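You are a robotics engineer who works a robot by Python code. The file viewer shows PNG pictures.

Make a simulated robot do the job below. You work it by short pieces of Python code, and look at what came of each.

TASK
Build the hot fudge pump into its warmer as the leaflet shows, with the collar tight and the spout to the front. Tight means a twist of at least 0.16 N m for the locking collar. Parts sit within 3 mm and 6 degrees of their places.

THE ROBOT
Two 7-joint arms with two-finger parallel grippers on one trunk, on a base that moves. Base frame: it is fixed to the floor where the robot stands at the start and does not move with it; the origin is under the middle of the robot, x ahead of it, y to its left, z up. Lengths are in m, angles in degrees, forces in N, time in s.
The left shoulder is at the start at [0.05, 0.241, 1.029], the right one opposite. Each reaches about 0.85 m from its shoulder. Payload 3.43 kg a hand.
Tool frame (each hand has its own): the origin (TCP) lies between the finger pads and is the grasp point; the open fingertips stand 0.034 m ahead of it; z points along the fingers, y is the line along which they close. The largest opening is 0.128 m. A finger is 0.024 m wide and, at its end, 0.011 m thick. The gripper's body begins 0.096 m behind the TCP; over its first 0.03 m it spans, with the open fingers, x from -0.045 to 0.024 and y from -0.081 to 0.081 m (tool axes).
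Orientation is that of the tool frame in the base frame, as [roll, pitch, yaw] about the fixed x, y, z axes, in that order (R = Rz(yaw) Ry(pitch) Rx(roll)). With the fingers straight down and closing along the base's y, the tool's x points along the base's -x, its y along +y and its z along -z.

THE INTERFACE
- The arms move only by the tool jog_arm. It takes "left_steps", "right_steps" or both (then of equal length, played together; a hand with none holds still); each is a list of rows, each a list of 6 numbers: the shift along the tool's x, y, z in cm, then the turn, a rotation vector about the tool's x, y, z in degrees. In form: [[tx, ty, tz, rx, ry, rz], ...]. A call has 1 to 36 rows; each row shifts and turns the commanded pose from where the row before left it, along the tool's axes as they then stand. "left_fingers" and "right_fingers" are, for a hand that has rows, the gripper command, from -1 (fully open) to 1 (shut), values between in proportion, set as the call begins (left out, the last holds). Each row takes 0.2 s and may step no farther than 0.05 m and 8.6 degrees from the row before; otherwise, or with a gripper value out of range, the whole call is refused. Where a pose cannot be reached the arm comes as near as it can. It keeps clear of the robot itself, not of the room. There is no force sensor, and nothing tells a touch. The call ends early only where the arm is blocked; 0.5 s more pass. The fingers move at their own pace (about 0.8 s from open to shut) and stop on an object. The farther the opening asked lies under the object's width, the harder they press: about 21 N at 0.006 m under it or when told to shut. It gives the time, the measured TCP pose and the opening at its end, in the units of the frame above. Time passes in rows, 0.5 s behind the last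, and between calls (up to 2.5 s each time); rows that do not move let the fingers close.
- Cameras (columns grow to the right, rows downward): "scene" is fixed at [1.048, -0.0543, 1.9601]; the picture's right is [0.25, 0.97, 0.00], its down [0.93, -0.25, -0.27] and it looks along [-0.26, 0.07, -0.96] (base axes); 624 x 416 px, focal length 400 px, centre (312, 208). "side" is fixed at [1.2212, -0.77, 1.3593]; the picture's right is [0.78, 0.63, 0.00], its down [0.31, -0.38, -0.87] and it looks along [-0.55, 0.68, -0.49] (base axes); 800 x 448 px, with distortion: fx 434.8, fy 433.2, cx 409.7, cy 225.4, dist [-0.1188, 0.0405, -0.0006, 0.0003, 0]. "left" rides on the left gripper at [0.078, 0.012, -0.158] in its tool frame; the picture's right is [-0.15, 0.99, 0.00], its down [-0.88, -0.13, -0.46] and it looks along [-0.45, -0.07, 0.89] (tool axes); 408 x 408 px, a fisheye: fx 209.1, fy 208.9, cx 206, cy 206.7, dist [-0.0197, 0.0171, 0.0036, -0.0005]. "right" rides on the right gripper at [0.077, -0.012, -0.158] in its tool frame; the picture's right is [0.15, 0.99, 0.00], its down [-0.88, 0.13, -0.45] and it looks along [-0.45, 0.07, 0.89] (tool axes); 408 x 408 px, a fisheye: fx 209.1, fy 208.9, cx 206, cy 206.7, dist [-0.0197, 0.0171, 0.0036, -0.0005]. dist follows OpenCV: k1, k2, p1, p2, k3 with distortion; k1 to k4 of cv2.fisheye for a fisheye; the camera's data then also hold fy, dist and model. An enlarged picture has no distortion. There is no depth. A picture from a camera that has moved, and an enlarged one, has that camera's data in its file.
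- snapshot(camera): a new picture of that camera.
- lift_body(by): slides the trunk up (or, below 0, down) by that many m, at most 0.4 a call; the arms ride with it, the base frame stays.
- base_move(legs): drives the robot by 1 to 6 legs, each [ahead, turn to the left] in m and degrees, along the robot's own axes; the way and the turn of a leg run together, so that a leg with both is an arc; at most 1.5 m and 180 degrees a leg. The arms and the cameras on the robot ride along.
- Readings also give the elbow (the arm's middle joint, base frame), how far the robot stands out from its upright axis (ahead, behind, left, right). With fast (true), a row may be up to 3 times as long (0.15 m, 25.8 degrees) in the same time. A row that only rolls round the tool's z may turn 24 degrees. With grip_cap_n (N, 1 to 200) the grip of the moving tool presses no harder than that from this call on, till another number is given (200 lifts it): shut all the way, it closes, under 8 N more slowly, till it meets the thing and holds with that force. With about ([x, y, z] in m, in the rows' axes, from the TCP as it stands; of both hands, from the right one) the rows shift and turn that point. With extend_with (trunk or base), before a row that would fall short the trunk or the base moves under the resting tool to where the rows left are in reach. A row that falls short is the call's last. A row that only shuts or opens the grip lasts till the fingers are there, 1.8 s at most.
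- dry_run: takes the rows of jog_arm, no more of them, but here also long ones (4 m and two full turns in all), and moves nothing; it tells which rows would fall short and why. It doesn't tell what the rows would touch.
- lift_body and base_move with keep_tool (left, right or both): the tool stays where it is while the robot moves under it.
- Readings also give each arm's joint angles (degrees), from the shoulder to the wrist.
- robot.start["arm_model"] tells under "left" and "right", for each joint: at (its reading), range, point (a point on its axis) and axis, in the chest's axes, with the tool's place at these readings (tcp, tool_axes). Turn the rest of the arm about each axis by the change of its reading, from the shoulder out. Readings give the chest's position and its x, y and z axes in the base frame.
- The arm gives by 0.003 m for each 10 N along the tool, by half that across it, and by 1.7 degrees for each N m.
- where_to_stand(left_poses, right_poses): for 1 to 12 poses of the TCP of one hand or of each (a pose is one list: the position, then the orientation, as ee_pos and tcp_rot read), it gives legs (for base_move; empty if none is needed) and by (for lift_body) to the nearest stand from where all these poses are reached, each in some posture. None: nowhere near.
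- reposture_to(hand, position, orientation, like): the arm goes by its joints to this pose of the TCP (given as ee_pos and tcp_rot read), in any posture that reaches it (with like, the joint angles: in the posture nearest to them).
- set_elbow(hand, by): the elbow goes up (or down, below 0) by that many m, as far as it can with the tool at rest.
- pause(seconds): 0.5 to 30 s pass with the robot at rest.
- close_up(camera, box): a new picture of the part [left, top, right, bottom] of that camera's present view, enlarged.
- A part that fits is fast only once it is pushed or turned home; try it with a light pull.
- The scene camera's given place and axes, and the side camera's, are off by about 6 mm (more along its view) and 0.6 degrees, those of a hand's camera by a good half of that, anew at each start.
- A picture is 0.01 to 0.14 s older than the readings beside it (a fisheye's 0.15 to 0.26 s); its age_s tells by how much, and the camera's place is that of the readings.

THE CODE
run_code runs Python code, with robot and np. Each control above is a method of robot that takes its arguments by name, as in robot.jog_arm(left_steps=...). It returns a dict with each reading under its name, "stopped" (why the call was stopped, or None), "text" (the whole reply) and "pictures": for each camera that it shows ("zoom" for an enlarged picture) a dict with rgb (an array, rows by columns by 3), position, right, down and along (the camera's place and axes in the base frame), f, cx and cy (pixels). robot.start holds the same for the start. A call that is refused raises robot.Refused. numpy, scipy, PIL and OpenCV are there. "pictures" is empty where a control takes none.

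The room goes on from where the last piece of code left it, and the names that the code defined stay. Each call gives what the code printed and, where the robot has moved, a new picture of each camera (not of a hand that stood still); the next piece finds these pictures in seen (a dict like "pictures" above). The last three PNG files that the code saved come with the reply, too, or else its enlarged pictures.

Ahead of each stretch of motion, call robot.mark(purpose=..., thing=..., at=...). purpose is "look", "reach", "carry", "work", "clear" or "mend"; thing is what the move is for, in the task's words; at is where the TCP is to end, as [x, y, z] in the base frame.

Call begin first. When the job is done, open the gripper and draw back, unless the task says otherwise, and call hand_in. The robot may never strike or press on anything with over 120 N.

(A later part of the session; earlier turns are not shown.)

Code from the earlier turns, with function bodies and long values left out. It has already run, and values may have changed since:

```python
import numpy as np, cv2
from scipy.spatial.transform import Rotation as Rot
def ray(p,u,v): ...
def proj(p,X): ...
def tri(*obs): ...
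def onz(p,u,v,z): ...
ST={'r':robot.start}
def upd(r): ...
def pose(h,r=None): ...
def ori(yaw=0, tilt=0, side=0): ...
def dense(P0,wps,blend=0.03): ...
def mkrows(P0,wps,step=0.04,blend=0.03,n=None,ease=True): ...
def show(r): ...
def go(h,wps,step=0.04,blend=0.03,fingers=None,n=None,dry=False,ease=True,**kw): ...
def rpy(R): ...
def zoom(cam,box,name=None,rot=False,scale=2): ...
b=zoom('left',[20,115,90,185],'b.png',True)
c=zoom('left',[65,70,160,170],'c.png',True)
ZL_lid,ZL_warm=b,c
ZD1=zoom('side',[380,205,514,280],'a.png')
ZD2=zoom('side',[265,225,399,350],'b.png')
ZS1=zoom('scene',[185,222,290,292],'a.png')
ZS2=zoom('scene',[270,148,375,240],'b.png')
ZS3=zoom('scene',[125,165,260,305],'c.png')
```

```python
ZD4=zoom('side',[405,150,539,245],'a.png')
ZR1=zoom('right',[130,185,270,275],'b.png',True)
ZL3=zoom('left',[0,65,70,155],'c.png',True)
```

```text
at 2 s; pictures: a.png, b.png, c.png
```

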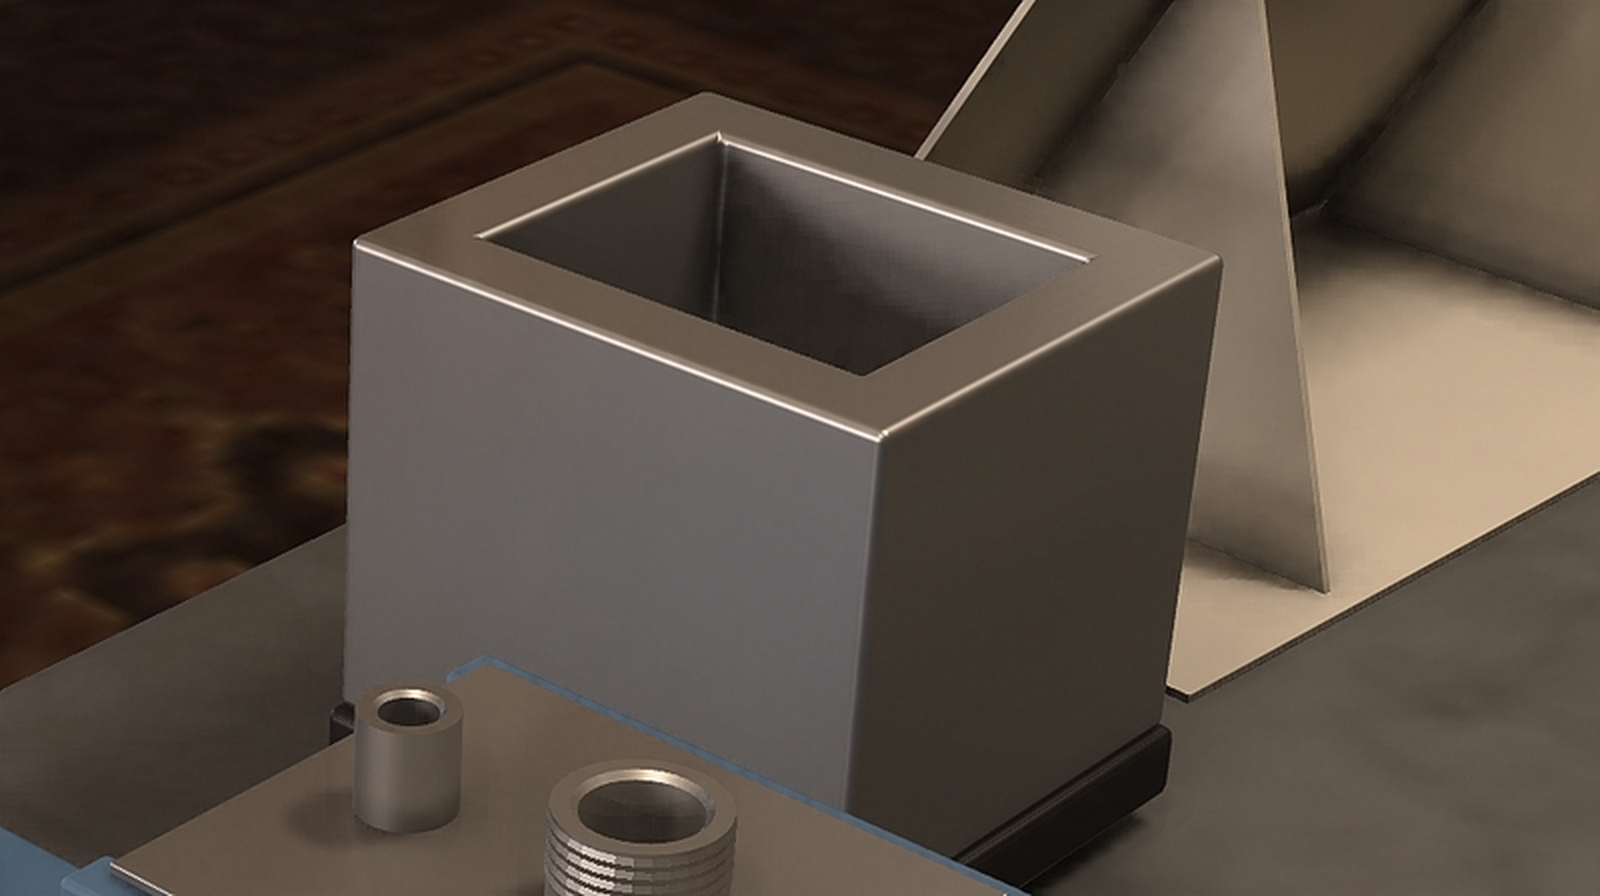

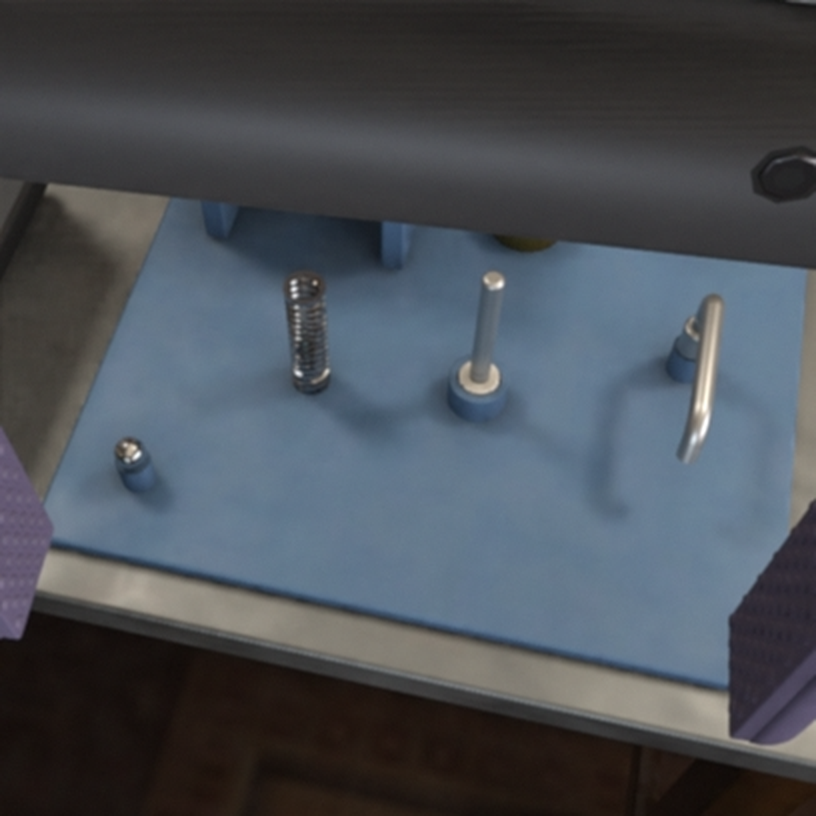

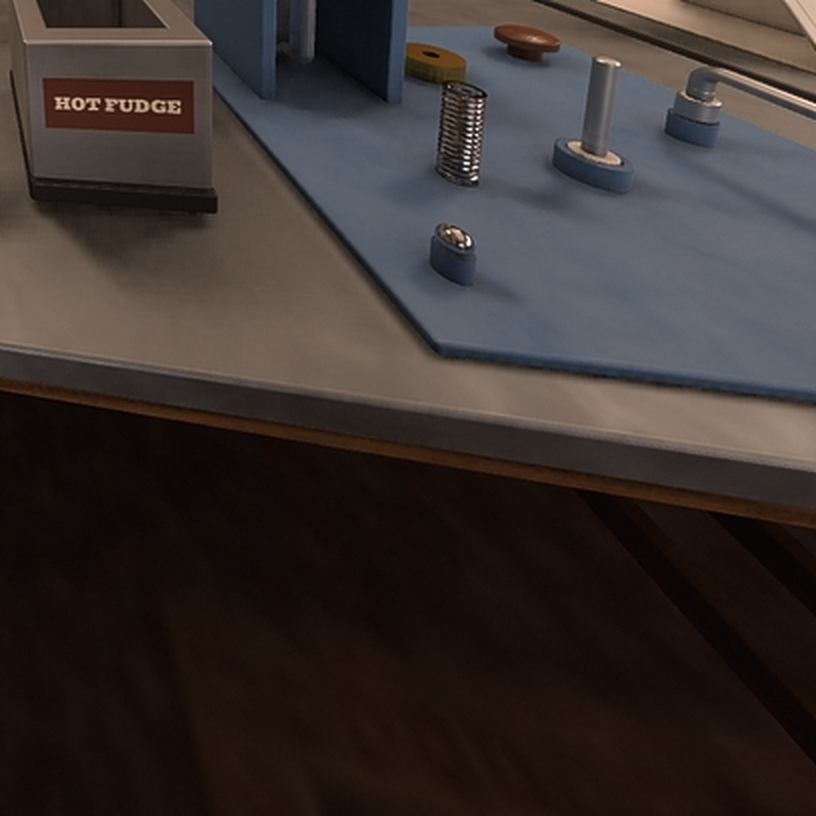

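```python
from scipy.optimize import least_squares
OBS=[]  # (pic, cam, point, u, v, sigma_px)
def add(p,cam,d,rot=False,scale=2,sig=1.0):
    H,W=p['rgb'].shape[:2]
    for k,(U,V) in d.items():
        u,v=U/scale,V/scale
        if rot:u,v=W-u,H-v
        OBS.append((p,cam,k,u,v,sig))
add(ZS1,'scene',{'l_fr':(255,179),'l_fl':(779,82),'l_bl':(875,695),'l_br':(331,800),'neck0':(550,509),'sock0':(513,233),'collar':(78,551)})
add(ZS2,'scene',{'w_fr':(316,140),'w_fl':(801,54),'w_bl':(922,579),'w_br':(416,674),'i_fr':(402,194),'i_fl':(744,132),'i_bl':(831,524),'i_br':(480,590),'m_fl':(50,136)})
add(ZS3,'scene',{'ball':(929,68),'spring':(771,235),'rod':(546,281),'collar':(618,614),'m_fr':(217,130),'m_bl':(1146,744),'pist':(601,327)})
add(ZD1,'side',{'l_fr':(223,437),'l_fl':(702,182),'l_bl':(1365,476),'l_br':(897,788),'neck0':(901,363),'sock0':(604,237)})
add(ZD2,'side',{'ball':(1110,80),'spring':(1106,124),'rod':(856,209),'collar':(1205,702),'m_fr':(31,591),'m_fl':(1122,51),'pist':(880,456)})
add(ZD4,'side',{'w_fr':(353,241),'w_fl':(706,91),'w_bl':(1223,257),'w_br':(881,438),'i_fr':(475,236),'i_fl':(720,133),'i_bl':(1095,259),'i_br':(863,377)})
add(ZL_lid,'left',{'l_fl':(303,246),'l_fr':(622,240),'l_bl':(142,150),'neck0':(322,126),'sock0':(411,171),'collar':(709,435)},rot=True,sig=1.5)
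add(ZL_warm,'left',{'w_fl':(143,224),'w_fr':(590,224),'w_bl':(98,50),'w_br':(408,42),'i_fl':(194,192),'i_fr':(489,191),'i_bl':(149,66),'i_br':(372,60)},rot=True)
add(ZL3,'left',{'ball':(455,238),'spring':(464,88),'rod':(606,61),'m_fl':(438,347),'collar':(430,52)},rot=True,sig=1.5)
add(ZR1,'right',{'ball':(130,452),'spring':(304,283),'rod':(493,280),'pist':(479,377)},rot=True)
CAMS=['scene','side','left','right']
CAL={c:np.zeros(6) for c in CAMS}
def fix(p,cam,c=None):
    c=CAL[cam] if c is None else c
    M=np.stack([p['right'],p['down'],p['along']],1)
    U,_,Vt=np.linalg.svd(M);M=U@Vt
    M2=M@Rot.from_rotvec(c[3:]).as_matrix()
    q=dict(p);q['position']=p['position']+M@c[:3];q['right'],q['down'],q['along']=M2.T
    return q
PTS={}
SAMEZ=[['l_fr','l_fl','l_bl','l_br'],['w_fr','w_fl','w_bl','w_br','i_fr','i_fl','i_bl','i_br'],['m_fr','m_fl','m_bl']]
EXTRA=[]
def bundle(verbose=True):
    names=sorted({o[2] for o in OBS})
    for n in names:
        if n not in PTS:
            ob=[(fix(o[0],o[1]),o[3],o[4]) for o in OBS if o[2]==n]
            PTS[n]=tri(*ob)[0] if len(ob)>1 else onz(*ob[0],0.81)
    pics={}
    for o in OBS:
        if o[1] in('left','right'):
            pics.setdefault(tuple(np.round(o[0]['position'],4)),len(pics))
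    nP=len(pics)
    x0=np.r_[np.concatenate([CAL[c] for c in CAMS]),np.concatenate([PTS[n] for n in names]),np.zeros(6*nP)]
    groups={}
    for i,o in enumerate(OBS): groups.setdefault(id(o[0]),[]).append(i)
    def unpack(x):
        return {c:x[6*i:6*i+6] for i,c in enumerate(CAMS)},{n:x[24+3*i:27+3*i] for i,n in enumerate(names)},x[24+3*len(names):].reshape(-1,6)
    def res(x):
        C,P,J=unpack(x);out=np.zeros((len(OBS),2))
        for g in groups.values():
            p,cam=OBS[g[0]][:2];c=C[cam].copy()
            if cam in('left','right'): c=c+J[pics[tuple(np.round(p['position'],4))]]
            uv=proj(fix(p,cam,c),[P[OBS[i][2]] for i in g])
            out[g]=(uv-np.array([OBS[i][3:5] for i in g]))/np.array([[OBS[i][5]] for i in g])
        o=[out.ravel()]
        for c in CAMS:
            k=1 if c in('scene','side') else 0.55
            o.append(C[c]/(k*np.array([.004,.004,.008,.007,.007,.007])))
        o.append((J/np.array([.0004]*3+[.001]*3)).ravel())
        for g in SAMEZ:
            z=np.array([P[n][2] for n in g if n in P]);o.append((z-z.mean())/0.0003)
        for e in EXTRA:o.append(np.atleast_1d(e(P)))
        return np.concatenate(o)
    s=least_squares(res,x0,x_scale=0.001,loss='soft_l1',f_scale=2)
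    C,P,J=unpack(s.x);CAL.update({k:v.copy() for k,v in C.items()});PTS.update({k:v.copy() for k,v in P.items()})
    rr=res(s.x)[:2*len(OBS)].reshape(-1,2)
    cov=np.linalg.inv(s.jac.T@s.jac);sg=np.sqrt(np.diag(cov))
    if verbose:
        print('rms',np.sqrt((rr**2).mean()))
        for o,e in zip(OBS,rr):
            if np.abs(e).max()>1.8:print('  big',o[1],o[2],e)
        for c in CAMS:print(c,CAL[c][:3]*1000,np.degrees(CAL[c][3:]))
        for i,n in enumerate(names):print(n,PTS[n],np.round(sg[24+3*i:27+3*i]*1000,1))
bundle()
def rect(pre):
    a,b,c,d=[PTS[pre+k] for k in('_fr','_fl','_bl','_br')]
    ax=(c+d-a-b)/2;ay=(b+c-a-d)/2
    print(pre,'centre',(a+b+c+d)/4,'len',np.linalg.norm(ax),np.linalg.norm(ay),'yaw',np.degrees(np.arctan2(ax[1],ax[0])),np.degrees(np.arctan2(-ay[0],ay[1])))
for k in 'lwi':rect(k)
```

```text
rms 0.39638298719576526
scene [4.4343 0.1135 1.1555] [0.4158 0.6377 0.683 ]
side [ 2.0659 -0.8224 -6.5514] [ 0.0199 -0.148  -0.4272]
left [-2.1971  0.0449 -0.4134] [ 0.021  -0.2613 -0.1772]
right [ 0.8264 -0.9922 -1.2186] [ 0.1049  0.0987 -0.0443]
ball [ 0.5914 -0.1274  0.8194] [2.6 2.3 2.8]
collar [ 0.8201 -0.3336  0.814 ] [2.9 2.5 2.7]
i_bl [0.7939 0.1196 0.9508] [2.9 2.2 2.3]
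i_br [0.7862 0.0166 0.951 ] [2.8 2.  2.3]
i_fl [0.6708 0.1303 0.9509] [2.8 2.1 2.3]
i_fr [0.6625 0.0266 0.951 ] [2.7 2.  2.3]
l_bl [ 0.9199 -0.146   0.9359] [2.9 2.2 2.3]
l_br [ 0.9104 -0.2619  0.9359] [2.9 2.3 2.3]
l_fl [ 0.7843 -0.1352  0.9359] [2.7 2.1 2.3]
l_fr [ 0.7749 -0.2509  0.9357] [2.7 2.2 2.3]
m_bl [ 0.9449 -0.1063  0.7885] [3.3 2.5 3. ]
m_fl [ 0.5461 -0.0735  0.7885] [2.7 2.3 2.9]
m_fr [ 0.5134 -0.4925  0.7885] [3.  3.1 2.9]
neck0 [ 0.8675 -0.2002  0.9615] [2.8 2.2 2.3]
pist [ 0.6771 -0.3154  0.8117] [2.7 2.5 2.8]
rod [ 0.6767 -0.3156  0.8976] [2.6 2.4 2.5]
sock0 [ 0.8075 -0.1954  0.9596] [2.7 2.1 2.3]
spring [ 0.6758 -0.2149  0.877 ] [2.6 2.3 2.6]
w_bl [0.818  0.1408 0.9509] [2.9 2.2 2.3]
w_br [ 0.8059 -0.0081  0.9507] [2.8 2.  2.3]
w_fl [0.6506 0.1542 0.9508] [2.8 2.2 2.3]
w_fr [0.6389 0.0059 0.9507] [2.6 2.  2.3]
l centre [ 0.8474 -0.1985  0.9359] len 0.13597169150611535 0.11615545896955376 yaw -4.595176006949172 -4.696663098844803
w centre [0.7284 0.0732 0.9508] len 0.1677694703059951 0.14905378224566548 yaw -4.674257026835056 -4.587491661271096
i centre [0.7283 0.0733 0.9509] len 0.12381568393146072 0.1036671259775541 yaw -4.8015593886746 -4.385879522130926
at 2 s; pictures: none, as the robot has not moved
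```

```python
ZB1=zoom('scene',[160,0,340,150],'a.png')
ZB2=zoom('side',[170,50,400,300],'b.png')
AM=robot.start['arm_model']
def fk(h,q,full=False):
    m=AM[h];R=np.eye(3);t=np.zeros(3);pts=[];axs=[]
    for i in range(7):
        a=np.array(m['axis'][i]);a=a/np.linalg.norm(a);p=np.array(m['point'][i])
        pts.append(R@p+t);axs.append(R@a)
        Ri=Rot.from_rotvec(a*np.radians(q[i]-m['at'][i])).as_matrix()
        t=t+R@(p-Ri@p);R=R@Ri
    T=R@np.array(m['tcp'])+t;A=R@np.array(m['tool_axes']).T
    return (T,A,np.array(pts),np.array(axs)) if full else (T,A)
print(fk('left',ST['r']['left_joint angles']),pose('left')[1].as_matrix())
def ik(h,p,R,chest,q0,yaw=0,w=0.002):
    Rc=Rot.from_euler('z',yaw,degrees=True)
    pl=Rc.inv().apply(np.array(p)-chest);Rl=(Rc.inv()*R).as_matrix()
    lo,hi=np.array(AM[h]['range']).T
    q0=np.clip(q0,lo+.5,hi-.5)
    def f(q):
        T,A=fk(h,q)
        return np.r_[(T-pl)*1000,np.degrees(Rot.from_matrix(Rl.T@A).as_rotvec())*3,w*(q-q0)]
    s=least_squares(f,q0,bounds=(lo,hi))
    return s.x,np.linalg.norm(s.fun[:6])
Y=-4.6
targets={'lid':[0.8675,-0.2,0.973],'lidup':[0.8675,-0.2,1.125],'over':[0.748,0.072,1.125],'in':[0.748,0.072,0.99],'ball':[0.591,-0.127,0.845],'spring':[0.676,-0.215,0.89],'rod':[0.677,-0.316,0.90],'collar':[0.82,-0.334,0.826],'knob':[0.847,-0.452,0.84],'spout':[0.70,-0.44,0.87]}
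for bx,dz in[(0.28,0.1),(0.28,0.2),(0.32,0.1),(0.32,0.2)]:
    q=np.array(ST['r']['right_joint angles']);print(bx,dz)
    for k,p in targets.items():
        q,e=ik('right',p,ori(Y),np.array([bx,0,1.029+dz]),q)
        print('  ',k,np.round(q),round(e,2))
```

```text
(array([0.4405, 0.2505, 0.1211]), array([[-0.5635, -0.2109,  0.7988],
       [-0.1219,  0.9775,  0.1721],
       [-0.8171, -0.0004, -0.5765]])) [[-0.562  -0.2113  0.7997]
 [-0.1215  0.9774  0.1729]
 [-0.8181 -0.     -0.575 ]]
0.28 0.1
   lid [ -66.  147.   65.   76.  -68.   77. -138.] 28.01
   lidup [ -66.  147.   90.   68.  -76.   99. -138.] 41.21
   over [ -62.  147.   90.  103.  -66.   66. -103.] 124.26
   in [ -66.  147.   76.  110.  -74.   53. -101.] 119.62
   ball [-66. 147.  55. 132. -89.  60. -83.] 3.97
   spring [ -61.  133.   55.  118.  -79.   70. -112.] 0.0
   rod [ -56.  116.   51.  117.  -81.   77. -129.] 0.0
   collar [ -66.  145.   32.   77.  -55.   56. -155.] 0.0
   knob [ -66.  141.   26.   63.  -48.   58. -172.] 12.66
   spout [ -34.  130.    3.  101.  -58.   52. -162.] 0.0
0.28 0.2
   lid [ -66.  147.   49.   84.  -66.   56. -137.] 42.0
   lidup [ -66.  147.   74.   73.  -71.   86. -138.] 28.06
   over [ -66.  147.   81.  109.  -72.   58. -101.] 118.21
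   in [-66. 147.  62. 115. -80.  39. -99.] 135.52
   ball [ -66.  147.   33.  131. -105.   35.  -81.] 47.67
   spring [ -65.  144.   36.  115.  -84.   48. -108.] 0.0
   rod [ -58.  128.   29.  114.  -84.   52. -127.] 0.0
   collar [ -66.  147.   17.   87.  -53.   29. -153.] 45.27
   knob [ -66.  147.    7.   75.  -38.   30. -172.] 48.67
   spout [ -53.  141.   -3.   96.  -42.   30. -172.] 0.0
0.32 0.1
   lid [ -66.  147.   67.   80.  -69.   82. -134.] 8.86
   lidup [ -64.  147.   90.   71.  -74.  104. -134.] 23.01
   over [-60. 147.  90. 107. -63.  67. -99.] 116.34
   in [-66. 147.  78. 114. -73.  55. -97.] 111.59
   ball [-66. 147.  55. 139. -93.  60. -75.] 4.75
   spring [ -59.  129.   54.  127.  -81.   70. -107.] 0.0
   rod [ -54.  109.   51.  125.  -84.   80. -126.] 0.0
   collar [ -66.  135.   40.   89.  -70.   60. -145.] 0.0
   knob [ -66.  132.   34.   69.  -59.   63. -169.] 0.0
   spout [ -46.   99.   37.  109.  -87.   80. -151.] 0.0
0.32 0.2
   lid [ -66.  147.   50.   87.  -67.   60. -133.] 22.78
   lidup [ -66.  147.   75.   77.  -71.   91. -134.] 9.05
   over [-66. 147.  83. 113. -71.  60. -97.] 110.34
   in [-66. 147.  63. 119. -81.  41. -95.] 127.08
   ball [ -66.  147.   31.  136. -112.   35.  -73.] 48.37
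   spring [ -61.  144.   32.  124.  -90.   45. -100.] 0.0
   rod [ -51.  126.   21.  122.  -88.   49. -121.] 0.0
   collar [ -66.  147.   16.   91.  -55.   30. -150.] 26.05
   knob [ -66.  145.    7.   78.  -40.   33. -172.] 28.69
   spout [ -48.  142.  -10.  105.  -43.   24. -171.] 0.0
at 2 s; pictures: a.png, b.png
```

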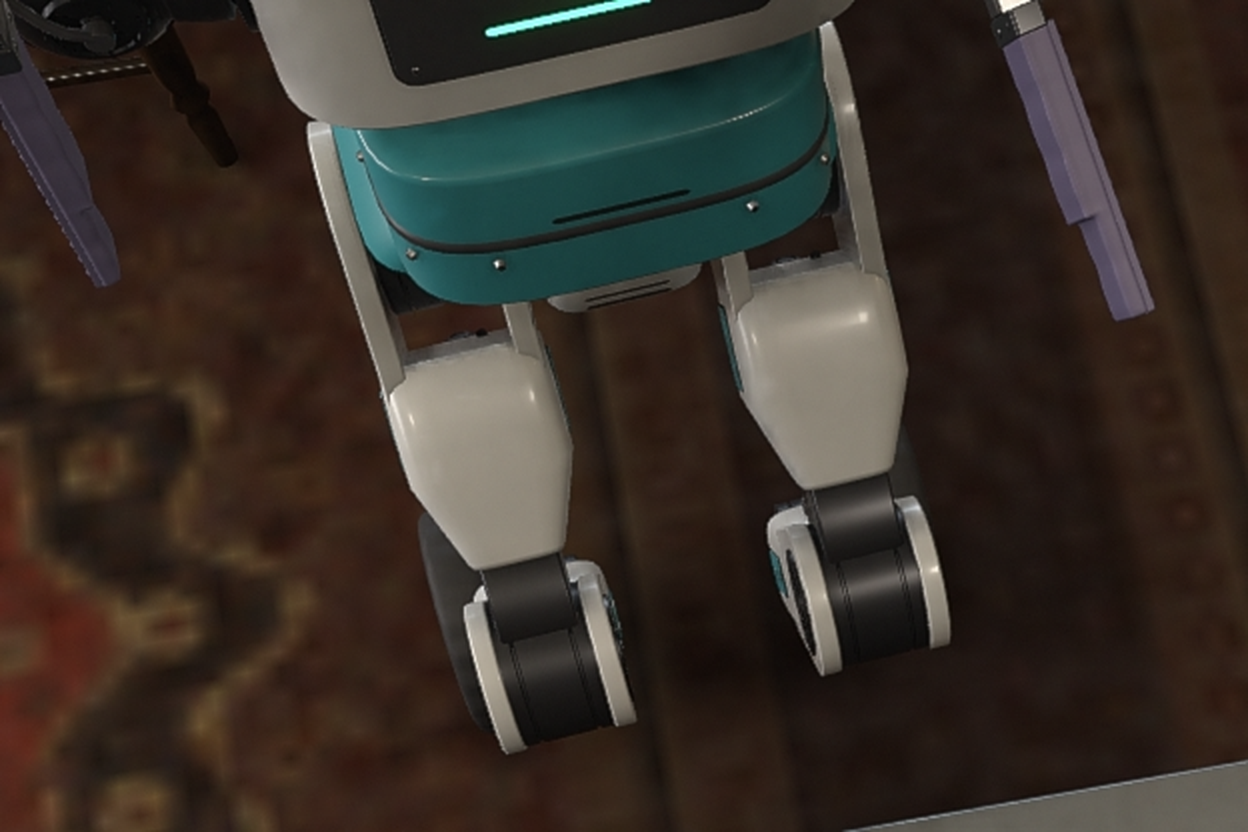

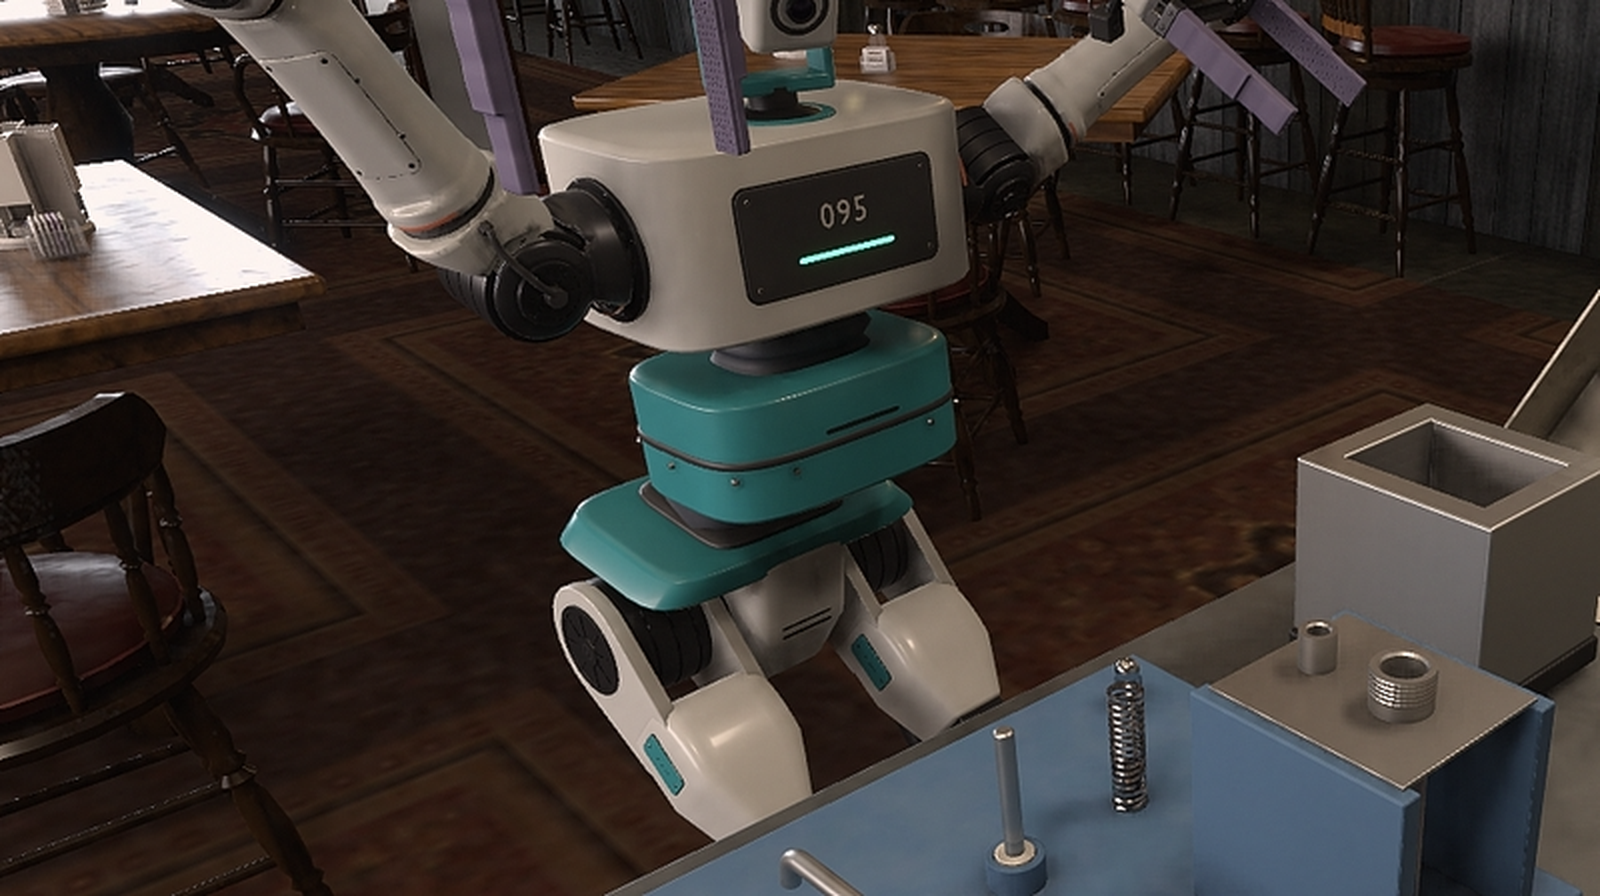

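```python
def iksearch(h,p,R,chest,n=30,yaw=0):
    rng=np.random.default_rng(0);lo,hi=np.array(AM[h]['range']).T;out=[]
    for i in range(n):
        q,e=ik(h,p,R,chest,rng.uniform(lo,hi),yaw)
        if e<0.5:
            el=fk(h,q,True)[2][3]+chest
            out.append((np.min(np.minimum(q-lo,hi-q)),q,el))
    return sorted(out,key=lambda a:-a[0])
for k in['in','knob']:
    print(k)
    for m,q,el in iksearch('right',targets[k],ori(Y),np.array([0.32,0,1.2]),20):print(round(m),np.round(q),el)
print('waist',tri((fix(ZB1,'scene'),500/2,264/2),(fix(ZB2,'side'),796/2,472/2)),tri((fix(ZB1,'scene'),752/2,206/2),(fix(ZB2,'side'),930/2,421/2)))
print('table edge',onz(fix(ZS3,'scene'),30/2,117/2,0.782),onz(fix(ZS2,'scene'),0,76/2,0.782),onz(fix(ZS2,'scene'),440/2,0,0.782))
```

```text
in
23 [ 98.  -0. -95.  80. -81.  86. -95.] [ 0.6768 -0.2196  1.243 ]
22 [ 105.   -1. -103.   80.  -73.   79.  -97.] [ 0.6701 -0.2142  1.2752]
19 [ 88.  -0. -83.  80. -93.  96. -95.] [ 0.6797 -0.219   1.1931]
10 [ 127.  -13. -132.   80.  144.  -58.   67.] [ 0.6158 -0.1564  1.3699]
9 [  80.   -2.  -73.   80.   76. -106.   84.] [ 0.6749 -0.2095  1.1501]
1 [  72.   -6.  -63.   80.   65. -114.   81.] [ 0.6642 -0.1935  1.1127]
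0 [  71.   -6.  -61.   80.   63. -115.   80.] [ 0.6621 -0.1905  1.1073]
0 [  71.   -6.  -61.   80.   63. -115.   80.] [ 0.6621 -0.1905  1.1073]
0 [  71.   -6.  -61.   80.   63. -115.   80.] [ 0.6621 -0.1905  1.1073]
knob
24 [ 52.  49. -47.  65.  64. -91.  11.] [ 0.5468 -0.467   1.0808]
17 [ 45.  42. -28.  65.  49. -98.   6.] [ 0.548  -0.4437  1.0458]
17 [ 88.  -6. 111.  65. -97. -69. -53.] [ 0.6795 -0.2249  1.1797]
15 [ 67.  -8.  75.  65. 116.  90. 130.] [ 0.6566 -0.2194  1.0823]
13 [  42.   37.  -16.   65.   39. -102.    2.] [ 0.5518 -0.4238  1.0266]
7 [  40.   25.    3.   65.   18. -108.   -9.] [ 0.5664 -0.3753  1.0002]
7 [  83.   55. -103.   65.  -86.   71. -165.] [ 0.5635 -0.4825  1.1716]
7 [  40.   25.    5.   65.   16. -108.  -10.] [ 0.5677 -0.3718  0.9991]
6 [  62.   53.  -66.   65. -105.   84. -166.] [ 0.5499 -0.4791  1.1133]
0 [ 104.    7.  147.   65. -139.  -50.  -41.] [ 0.6708 -0.2915  1.2591]
0 [  40.   25.    5.   65. -164.  108.  170.] [ 0.5676 -0.3717  0.999 ]
0 [  40.   27.    1.   65. -160.  108.  172.] [ 0.5641 -0.3816  1.0023]
waist (array([ 0.136 , -0.0768,  0.8266]), [0.00016129708059329874, 0.0001612970805931973]) (array([0.1372, 0.078 , 0.8288]), [0.0001506635039723346, 0.00015066350397248835])
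table edge [ 0.4772 -0.5875  0.782 ] [ 0.5175 -0.0853  0.782 ] [0.5305 0.0712 0.782 ]
at 2 s; pictures: none, as the robot has not moved
```

```python
def ikm(h,p,R,chest,q0,yaw=0):
    # IK that keeps away from joint limits
    Rc=Rot.from_euler('z',yaw,degrees=True)
    pl=Rc.inv().apply(np.array(p)-chest);Rl=(Rc.inv()*R).as_matrix()
    lo,hi=np.array(AM[h]['range']).T
    def f(q):
        T,A=fk(h,q)
        return np.r_[(T-pl)*1000,np.degrees(Rot.from_matrix(Rl.T@A).as_rotvec())*3,0.002*(q-q0),0.02*np.maximum(0,25-np.minimum(q-lo,hi-q))]
    s=least_squares(f,np.clip(q0,lo+.5,hi-.5),bounds=(lo,hi));return s.x,np.linalg.norm(s.fun[:6])
qn=np.array([105,15,-105,80,-75,85,-110.])
for bx,dz in[(0.30,0.12),(0.30,0.18)]:
    print(bx,dz)
    for k,p in targets.items():
        ch=np.array([bx,0,1.029+dz])
        q,e=ikm('right',p,ori(Y),ch,qn)
        print('  ',k,np.round(q),round(e,2),fk('right',q,True)[2][3]+ch)
ch=np.array([0.30,0,1.029+0.17])
q0=np.array(ST['r']['right_joint angles']);q1,e=ikm('right',[0.83,-0.197,1.10],ori(Y),ch,qn);print(q1,e)
for t in np.linspace(0,1,9):
    T,A,P_,_=fk('right',q0+(q1-q0)*t,True);print(np.round(T+ch,3),np.round(A[:,2],2),np.round(P_[3]+ch,3))
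```

```text
0.3 0.12
   lid [ 105.   29. -105.   70.  -75.   88. -136.] 0.0 [ 0.6225 -0.3742  1.2163]
   lidup [ 127.   18. -123.   54.  -51.   96. -148.] 0.0 [ 0.5968 -0.3238  1.3186]
   over [ 127.   -7. -105.   60.  -49.   94. -113.] 0.0 [ 0.5975 -0.1863  1.3284]
   in [ 104.   -2.  -94.   74.  -76.   90. -101.] 0.0 [ 0.6508 -0.2125  1.221 ]
   ball [  97.   37. -112.  134.  -99.   73.  -78.] 0.0 [ 0.6076 -0.4133  1.1713]
   spring [ 105.   53. -112.  123.  -88.   77. -108.] 0.0 [ 0.5463 -0.4777  1.1936]
   rod [ 106.   71. -111.  121.  -88.   82. -126.] 0.0 [ 0.4671 -0.5276  1.1757]
   collar [  95.   49. -114.   82.  -84.   71. -144.] 0.0 [ 0.5667 -0.4635  1.1592]
   knob [  85.   53.  -96.   61.  -88.   80. -167.] 0.0 [ 0.552  -0.4763  1.129 ]
   spout [ 103.   80. -112.  105.  -90.   80. -151.] 0.0 [ 0.4223 -0.5431  1.1577]
0.3 0.18
   lid [ 100.   29. -107.   71.  -78.   81. -136.] 0.0 [ 0.6269 -0.3755  1.2508]
   lidup [ 120.   24. -117.   63.  -60.   91. -142.] 0.0 [ 0.6068 -0.3491  1.3465]
   over [ 117.   -4.  -99.   68.  -61.   91. -106.] 0.0 [ 0.6263 -0.2025  1.3454]
   in [ 97.  -1. -95.  76. -82.  86. -99.] 0.0 [ 0.6576 -0.2143  1.2427]
   ball [  87.   36. -116.  130. -110.   70.  -77.] 0.0 [ 0.6118 -0.407   1.1884]
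   spring [  99.   51. -117.  121.  -96.   70. -106.] 0.0 [ 0.558  -0.4708  1.2309]
   rod [ 101.   69. -117.  119.  -95.   73. -125.] 0.0 [ 0.4782 -0.5237  1.224 ]
   collar [  88.   46. -115.   77.  -85.   64. -145.] 0.0 [ 0.5769 -0.4527  1.1932]
   knob [  78.   50.  -96.   57.  -88.   73. -169.] 0.01 [ 0.5594 -0.4659  1.1627]
   spout [  99.   77. -120.  102.  -92.   69. -151.] 0.0 [ 0.4372 -0.5393  1.2131]
[ 118.7903   30.8612 -111.1184   77.3761  -65.0377   90.4076 -133.3908] 8.490430341261796e-05
[ 0.662 -0.299  1.364] [ 0.  0. -1.] [ 0.417 -0.4    1.457]
[ 0.634 -0.426  1.353] [ 0.15  0.17 -0.97] [ 0.35  -0.466  1.414]
[ 0.617 -0.509  1.288] [ 0.25  0.36 -0.9 ] [ 0.316 -0.515  1.342]
[ 0.636 -0.528  1.198] [ 0.26  0.54 -0.8 ] [ 0.325 -0.544  1.263]
[ 0.687 -0.483  1.122] [ 0.17  0.67 -0.72] [ 0.374 -0.551  1.202]
[ 0.745 -0.395  1.082] [ 0.03  0.7  -0.71] [ 0.447 -0.535  1.176]
[ 0.785 -0.298  1.071] [-0.1  0.6 -0.8] [ 0.522 -0.5    1.194]
[ 0.808 -0.224  1.077] [-0.13  0.35 -0.93] [ 0.577 -0.448  1.249]
[ 0.83  -0.197  1.1  ] [ 0.  0. -1.] [ 0.595 -0.384  1.325]
at 2 s; pictures: none, as the robot has not moved
```

```python
robot.mark(purpose='reach',thing='pump body with lid',at=[0.84,-0.198,1.09])
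r=upd(robot.lift_body(by=0.15));show(r)
r=upd(robot.base_move(legs=[[0.30,0]]));show(r)
```

```text
stopped None t 4.8
left [0.4403, 0.2506, 1.2996] [179.9, 54.8, -167.8] open 0.1281 q [146.5, 54.2, -95.2, 122.5, -94.4, 95.6, -104.7] elb [0.1583, 0.4823, 1.3388]
right [0.3614, -0.2984, 1.343] [180.0, 0.0, -180.0] open 0.1279 q [-11.3, 146.8, 41.5, 73.8, -36.1, 115.4, -155.1] elb [0.1175, -0.4001, 1.4348]
base [-0.0006, -0.0016, -0.2] chest [0.0003, 0.0005, 1.1775] out [0.49, 0.28, 0.541, 0.472]
stopped None t 7.2
left [0.7404, 0.2441, 1.3009] [179.9, 54.8, -168.6] open 0.1281 q [146.5, 54.0, -95.2, 122.2, -94.4, 95.7, -104.9] elb [0.4651, 0.4776, 1.3394]
right [0.6555, -0.3051, 1.3428] [180.0, 0.0, 179.4] open 0.1279 q [-11.3, 146.9, 41.5, 73.7, -36.1, 115.4, -155.1] elb [0.4092, -0.4017, 1.4335]
base [0.2949, -0.0028, -0.7] chest [0.2975, -0.0009, 1.1779] out [0.49, 0.28, 0.541, 0.472]
at 7 s; pictures: scene, right, left, side
```

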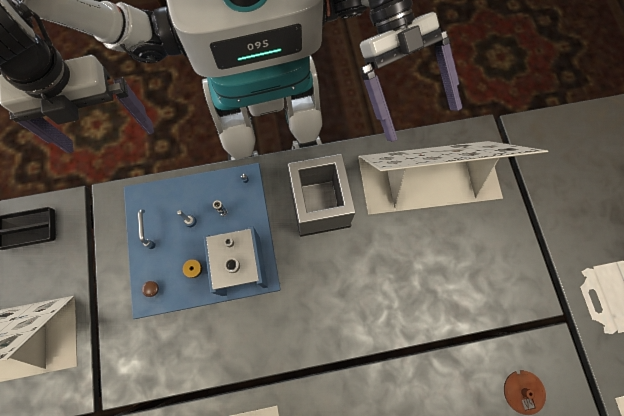

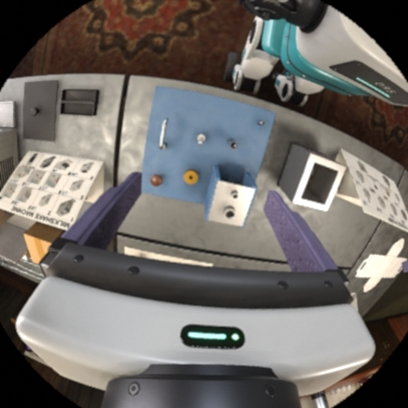

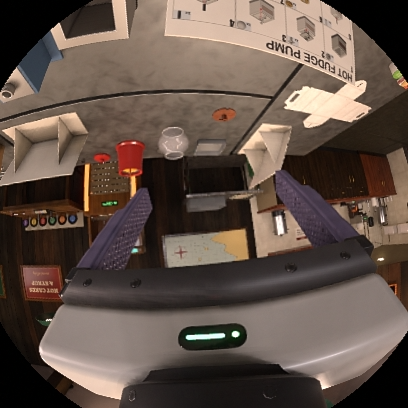

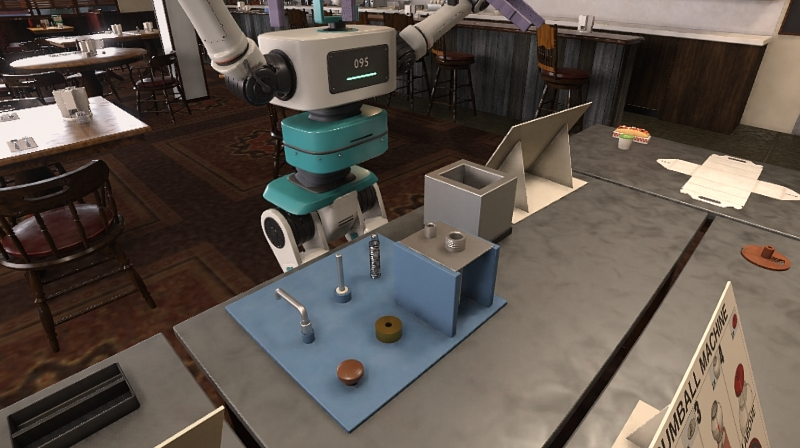

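```python
ZR2=zoom('right',[190,160,265,235],'a.png',True)
ZR3=zoom('right',[135,80,280,200],'b.png',True)
ZR4=zoom('right',[280,140,355,220],'c.png',True)
```

```text
at 7 s; pictures: a.png, b.png, c.png
```

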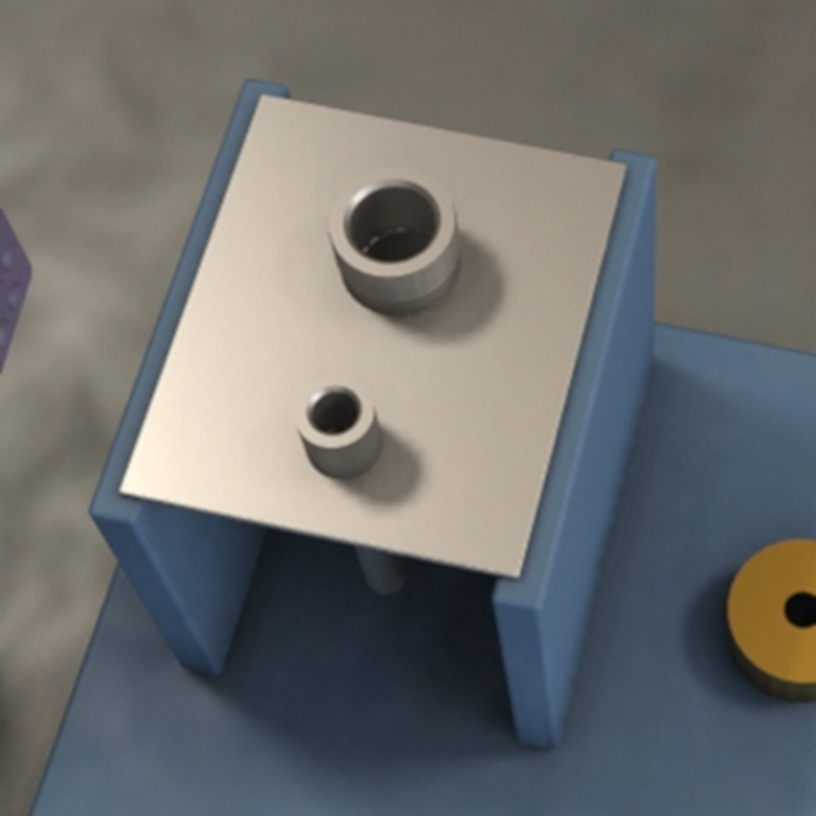

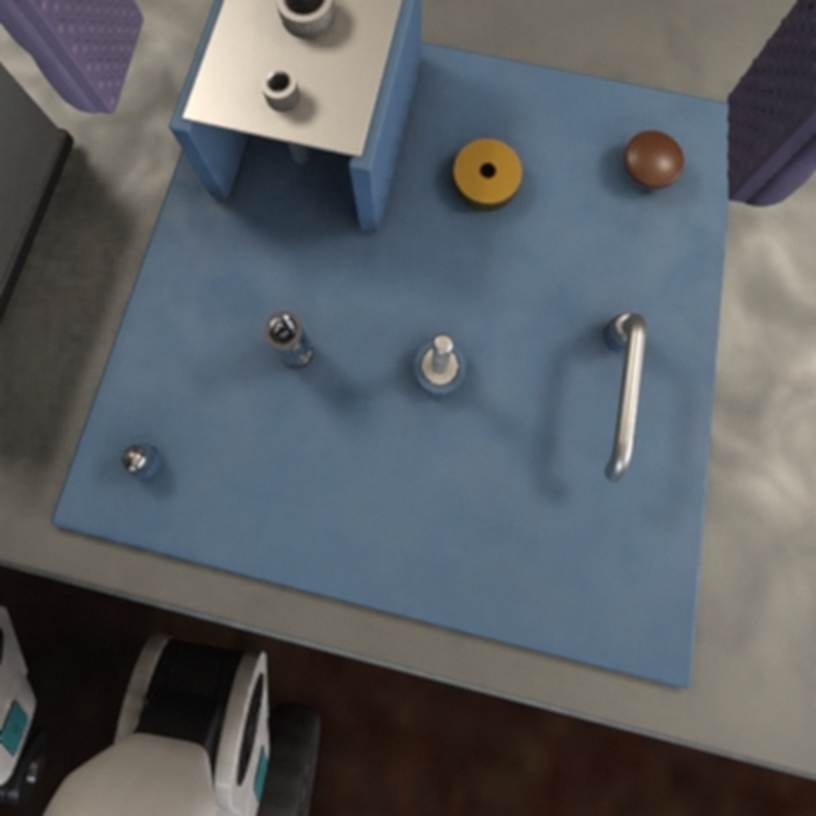

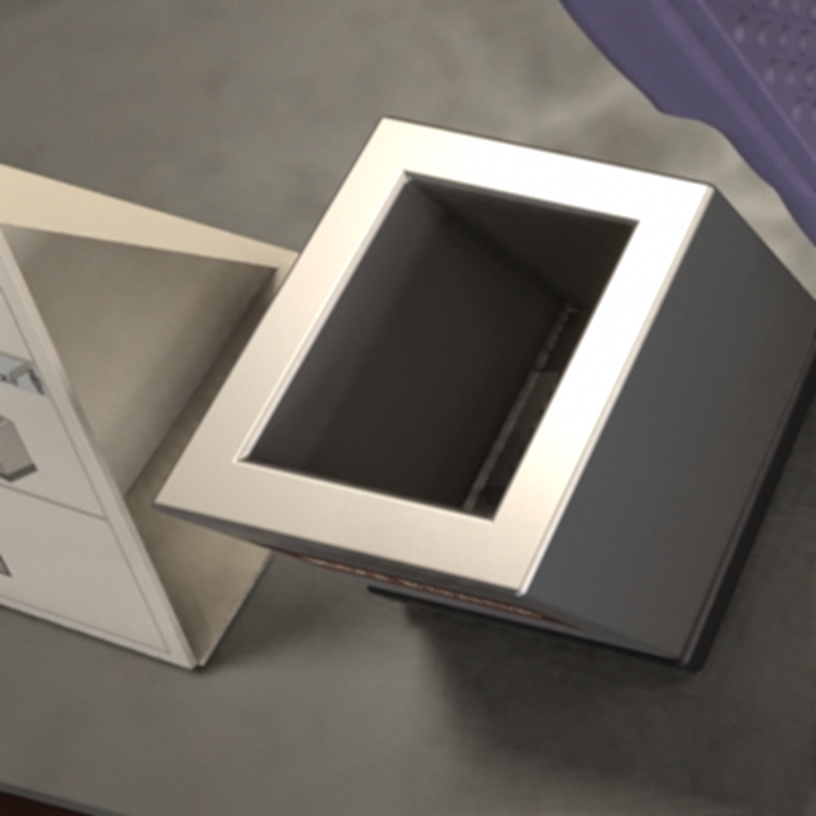

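```python
add(ZR2,'right',{'l_bl':(261,94),'l_br':(627,164),'l_fr':(520,577),'l_fl':(120,492),'neck0':(393,223),'sock0':(335,414),'collar':(802,609)},rot=True)
add(ZR3,'right',{'ball':(136,459),'spring':(283,329),'rod':(443,344),'collar':(488,170),'m_fl':(53,523),'m_fr':(689,687)},rot=True)
add(ZR4,'right',{'w_bl':(383,116),'w_br':(713,184),'w_fr':(523,594),'w_fl':(154,505),'i_bl':(405,171),'i_br':(639,220),'i_fr':(495,520),'i_fl':(236,461)},rot=True,sig=1.3)
bundle()
for k in 'lwi':rect(k)
def chest():
    r=ST['r'];return np.array(r['chest position']),r['robot x, y, heading'][2]
ch,hy=chest()
pre=[0.85,-0.199,1.085]
q1,e=ikm('right',pre,ori(Y),ch,qn,hy);print(q1,e)
try:
    r=upd(robot.reposture_to(hand='right',position=pre,orientation=rpy(ori(Y)),like=[float(x) for x in q1]));show(r)
except robot.Refused as ex: print('refused',ex)
```

```text
rms 0.42227344882056583
scene [3.7654 0.2065 6.5321] [0.4606 0.6427 0.7264]
side [ 1.1489 -1.2035 -1.9734] [ 0.0284 -0.111  -0.4063]
left [-3.5031 -0.1175  0.679 ] [ 0.037  -0.2728 -0.1297]
right [ 1.6419 -0.4038 -3.5087] [ 0.1617  0.114  -0.084 ]
ball [ 0.5908 -0.1266  0.8197] [2.4 2.2 2.5]
collar [ 0.8186 -0.3322  0.8142] [2.5 2.3 2.5]
i_bl [0.7931 0.1188 0.9508] [2.5 2.2 2.2]
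i_br [0.7854 0.0163 0.951 ] [2.4 2.1 2.2]
i_fl [0.6704 0.1297 0.9509] [2.5 2.2 2.2]
i_fr [0.6623 0.0262 0.951 ] [2.4 2.1 2.1]
l_bl [ 0.9182 -0.1456  0.9358] [2.4 2.1 2.2]
l_br [ 0.9087 -0.261   0.9358] [2.4 2.1 2.2]
l_fl [ 0.7833 -0.1349  0.9359] [2.3 2.1 2.2]
l_fr [ 0.7739 -0.2501  0.9357] [2.3 2.1 2.2]
m_bl [ 0.943  -0.1062  0.7889] [2.8 2.5 2.6]
m_fl [ 0.5461 -0.0734  0.7889] [2.5 2.3 2.6]
m_fr [ 0.5129 -0.4903  0.7889] [2.6 2.5 2.6]
neck0 [ 0.8659 -0.1995  0.9612] [2.3 2.1 2.2]
pist [ 0.6764 -0.3142  0.8122] [2.5 2.3 2.5]
rod [ 0.6761 -0.3144  0.8979] [2.3 2.2 2.3]
sock0 [ 0.8061 -0.1947  0.9592] [2.3 2.  2.2]
spring [ 0.675  -0.2139  0.8772] [2.4 2.1 2.3]
w_bl [0.8171 0.1398 0.9509] [2.5 2.3 2.2]
w_br [ 0.805  -0.0082  0.9508] [2.4 2.1 2.2]
w_fl [0.6505 0.1532 0.9509] [2.5 2.2 2.2]
w_fr [0.6386 0.0056 0.9507] [2.4 2.1 2.1]
l centre [ 0.846  -0.1979  0.9358] len 0.13529810370541498 0.11567007030200474 yaw -4.5897484991950135 -4.718603361428772
w centre [0.7278 0.0726 0.9508] len 0.1669841247005207 0.1482827129981641 yaw -4.67212486000875 -4.651909724140275
i centre [0.7278 0.0727 0.9509] len 0.12334817915525369 0.10335271751080088 yaw -4.82528657959644 -4.383679483740972
[ 118.6849   25.7158 -113.6271   68.3422  -62.5339   90.5837 -138.7277] 0.0001481893193682338
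stopped None t 12.9
left [0.7405, 0.2441, 1.301] [179.9, 54.8, -168.6] open 0.1281 q [146.9, 54.1, -95.8, 122.5, -94.3, 95.2, -104.6] elb [0.4625, 0.4775, 1.3428]
right [0.8514, -0.1997, 1.0838] [180.0, 0.2, 175.5] open 0.1279 q [116.0, 26.7, -108.8, 68.4, -66.4, 92.6, -137.7] elb [0.599, -0.3653, 1.3003]
base [0.2954, -0.0028, -0.7] chest [0.2968, -0.0008, 1.1789] out [0.603, 0.28, 0.541, 0.435]
at 13 s; pictures: scene, right, side
```

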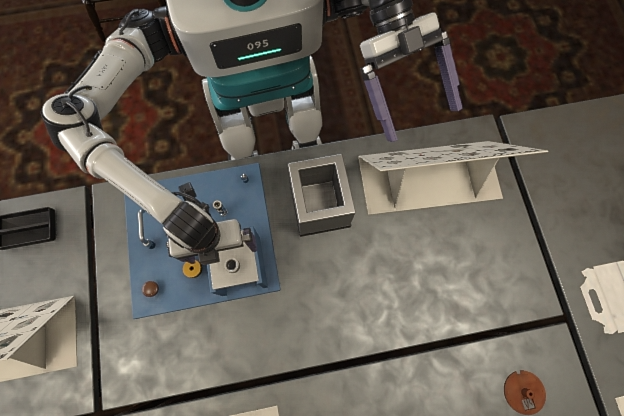

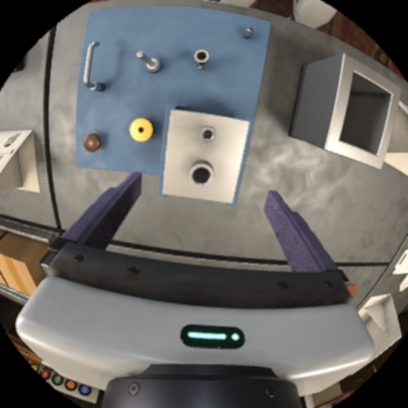

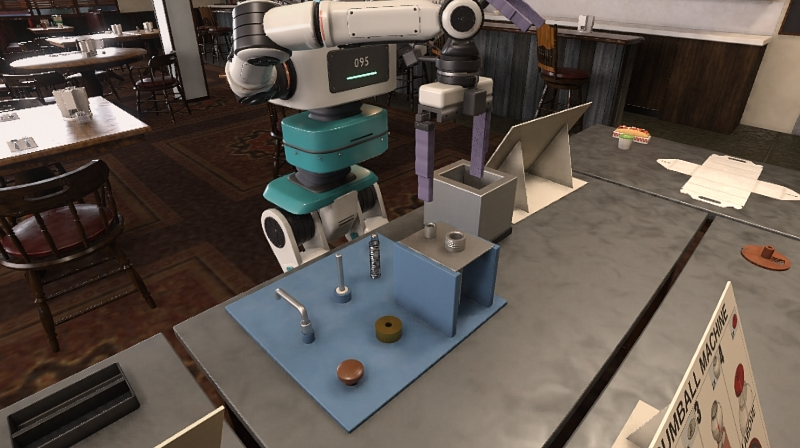

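```python
P5=pose('right')
ZR5=zoom('right',[150,98,262,210],'a.png',True)
ZD5=zoom('side',[385,135,519,210],'b.png')
ZR6=zoom('right',[110,110,300,300],'c.png',True)
```

```text
at 13 s; pictures: a.png, b.png, c.png
```

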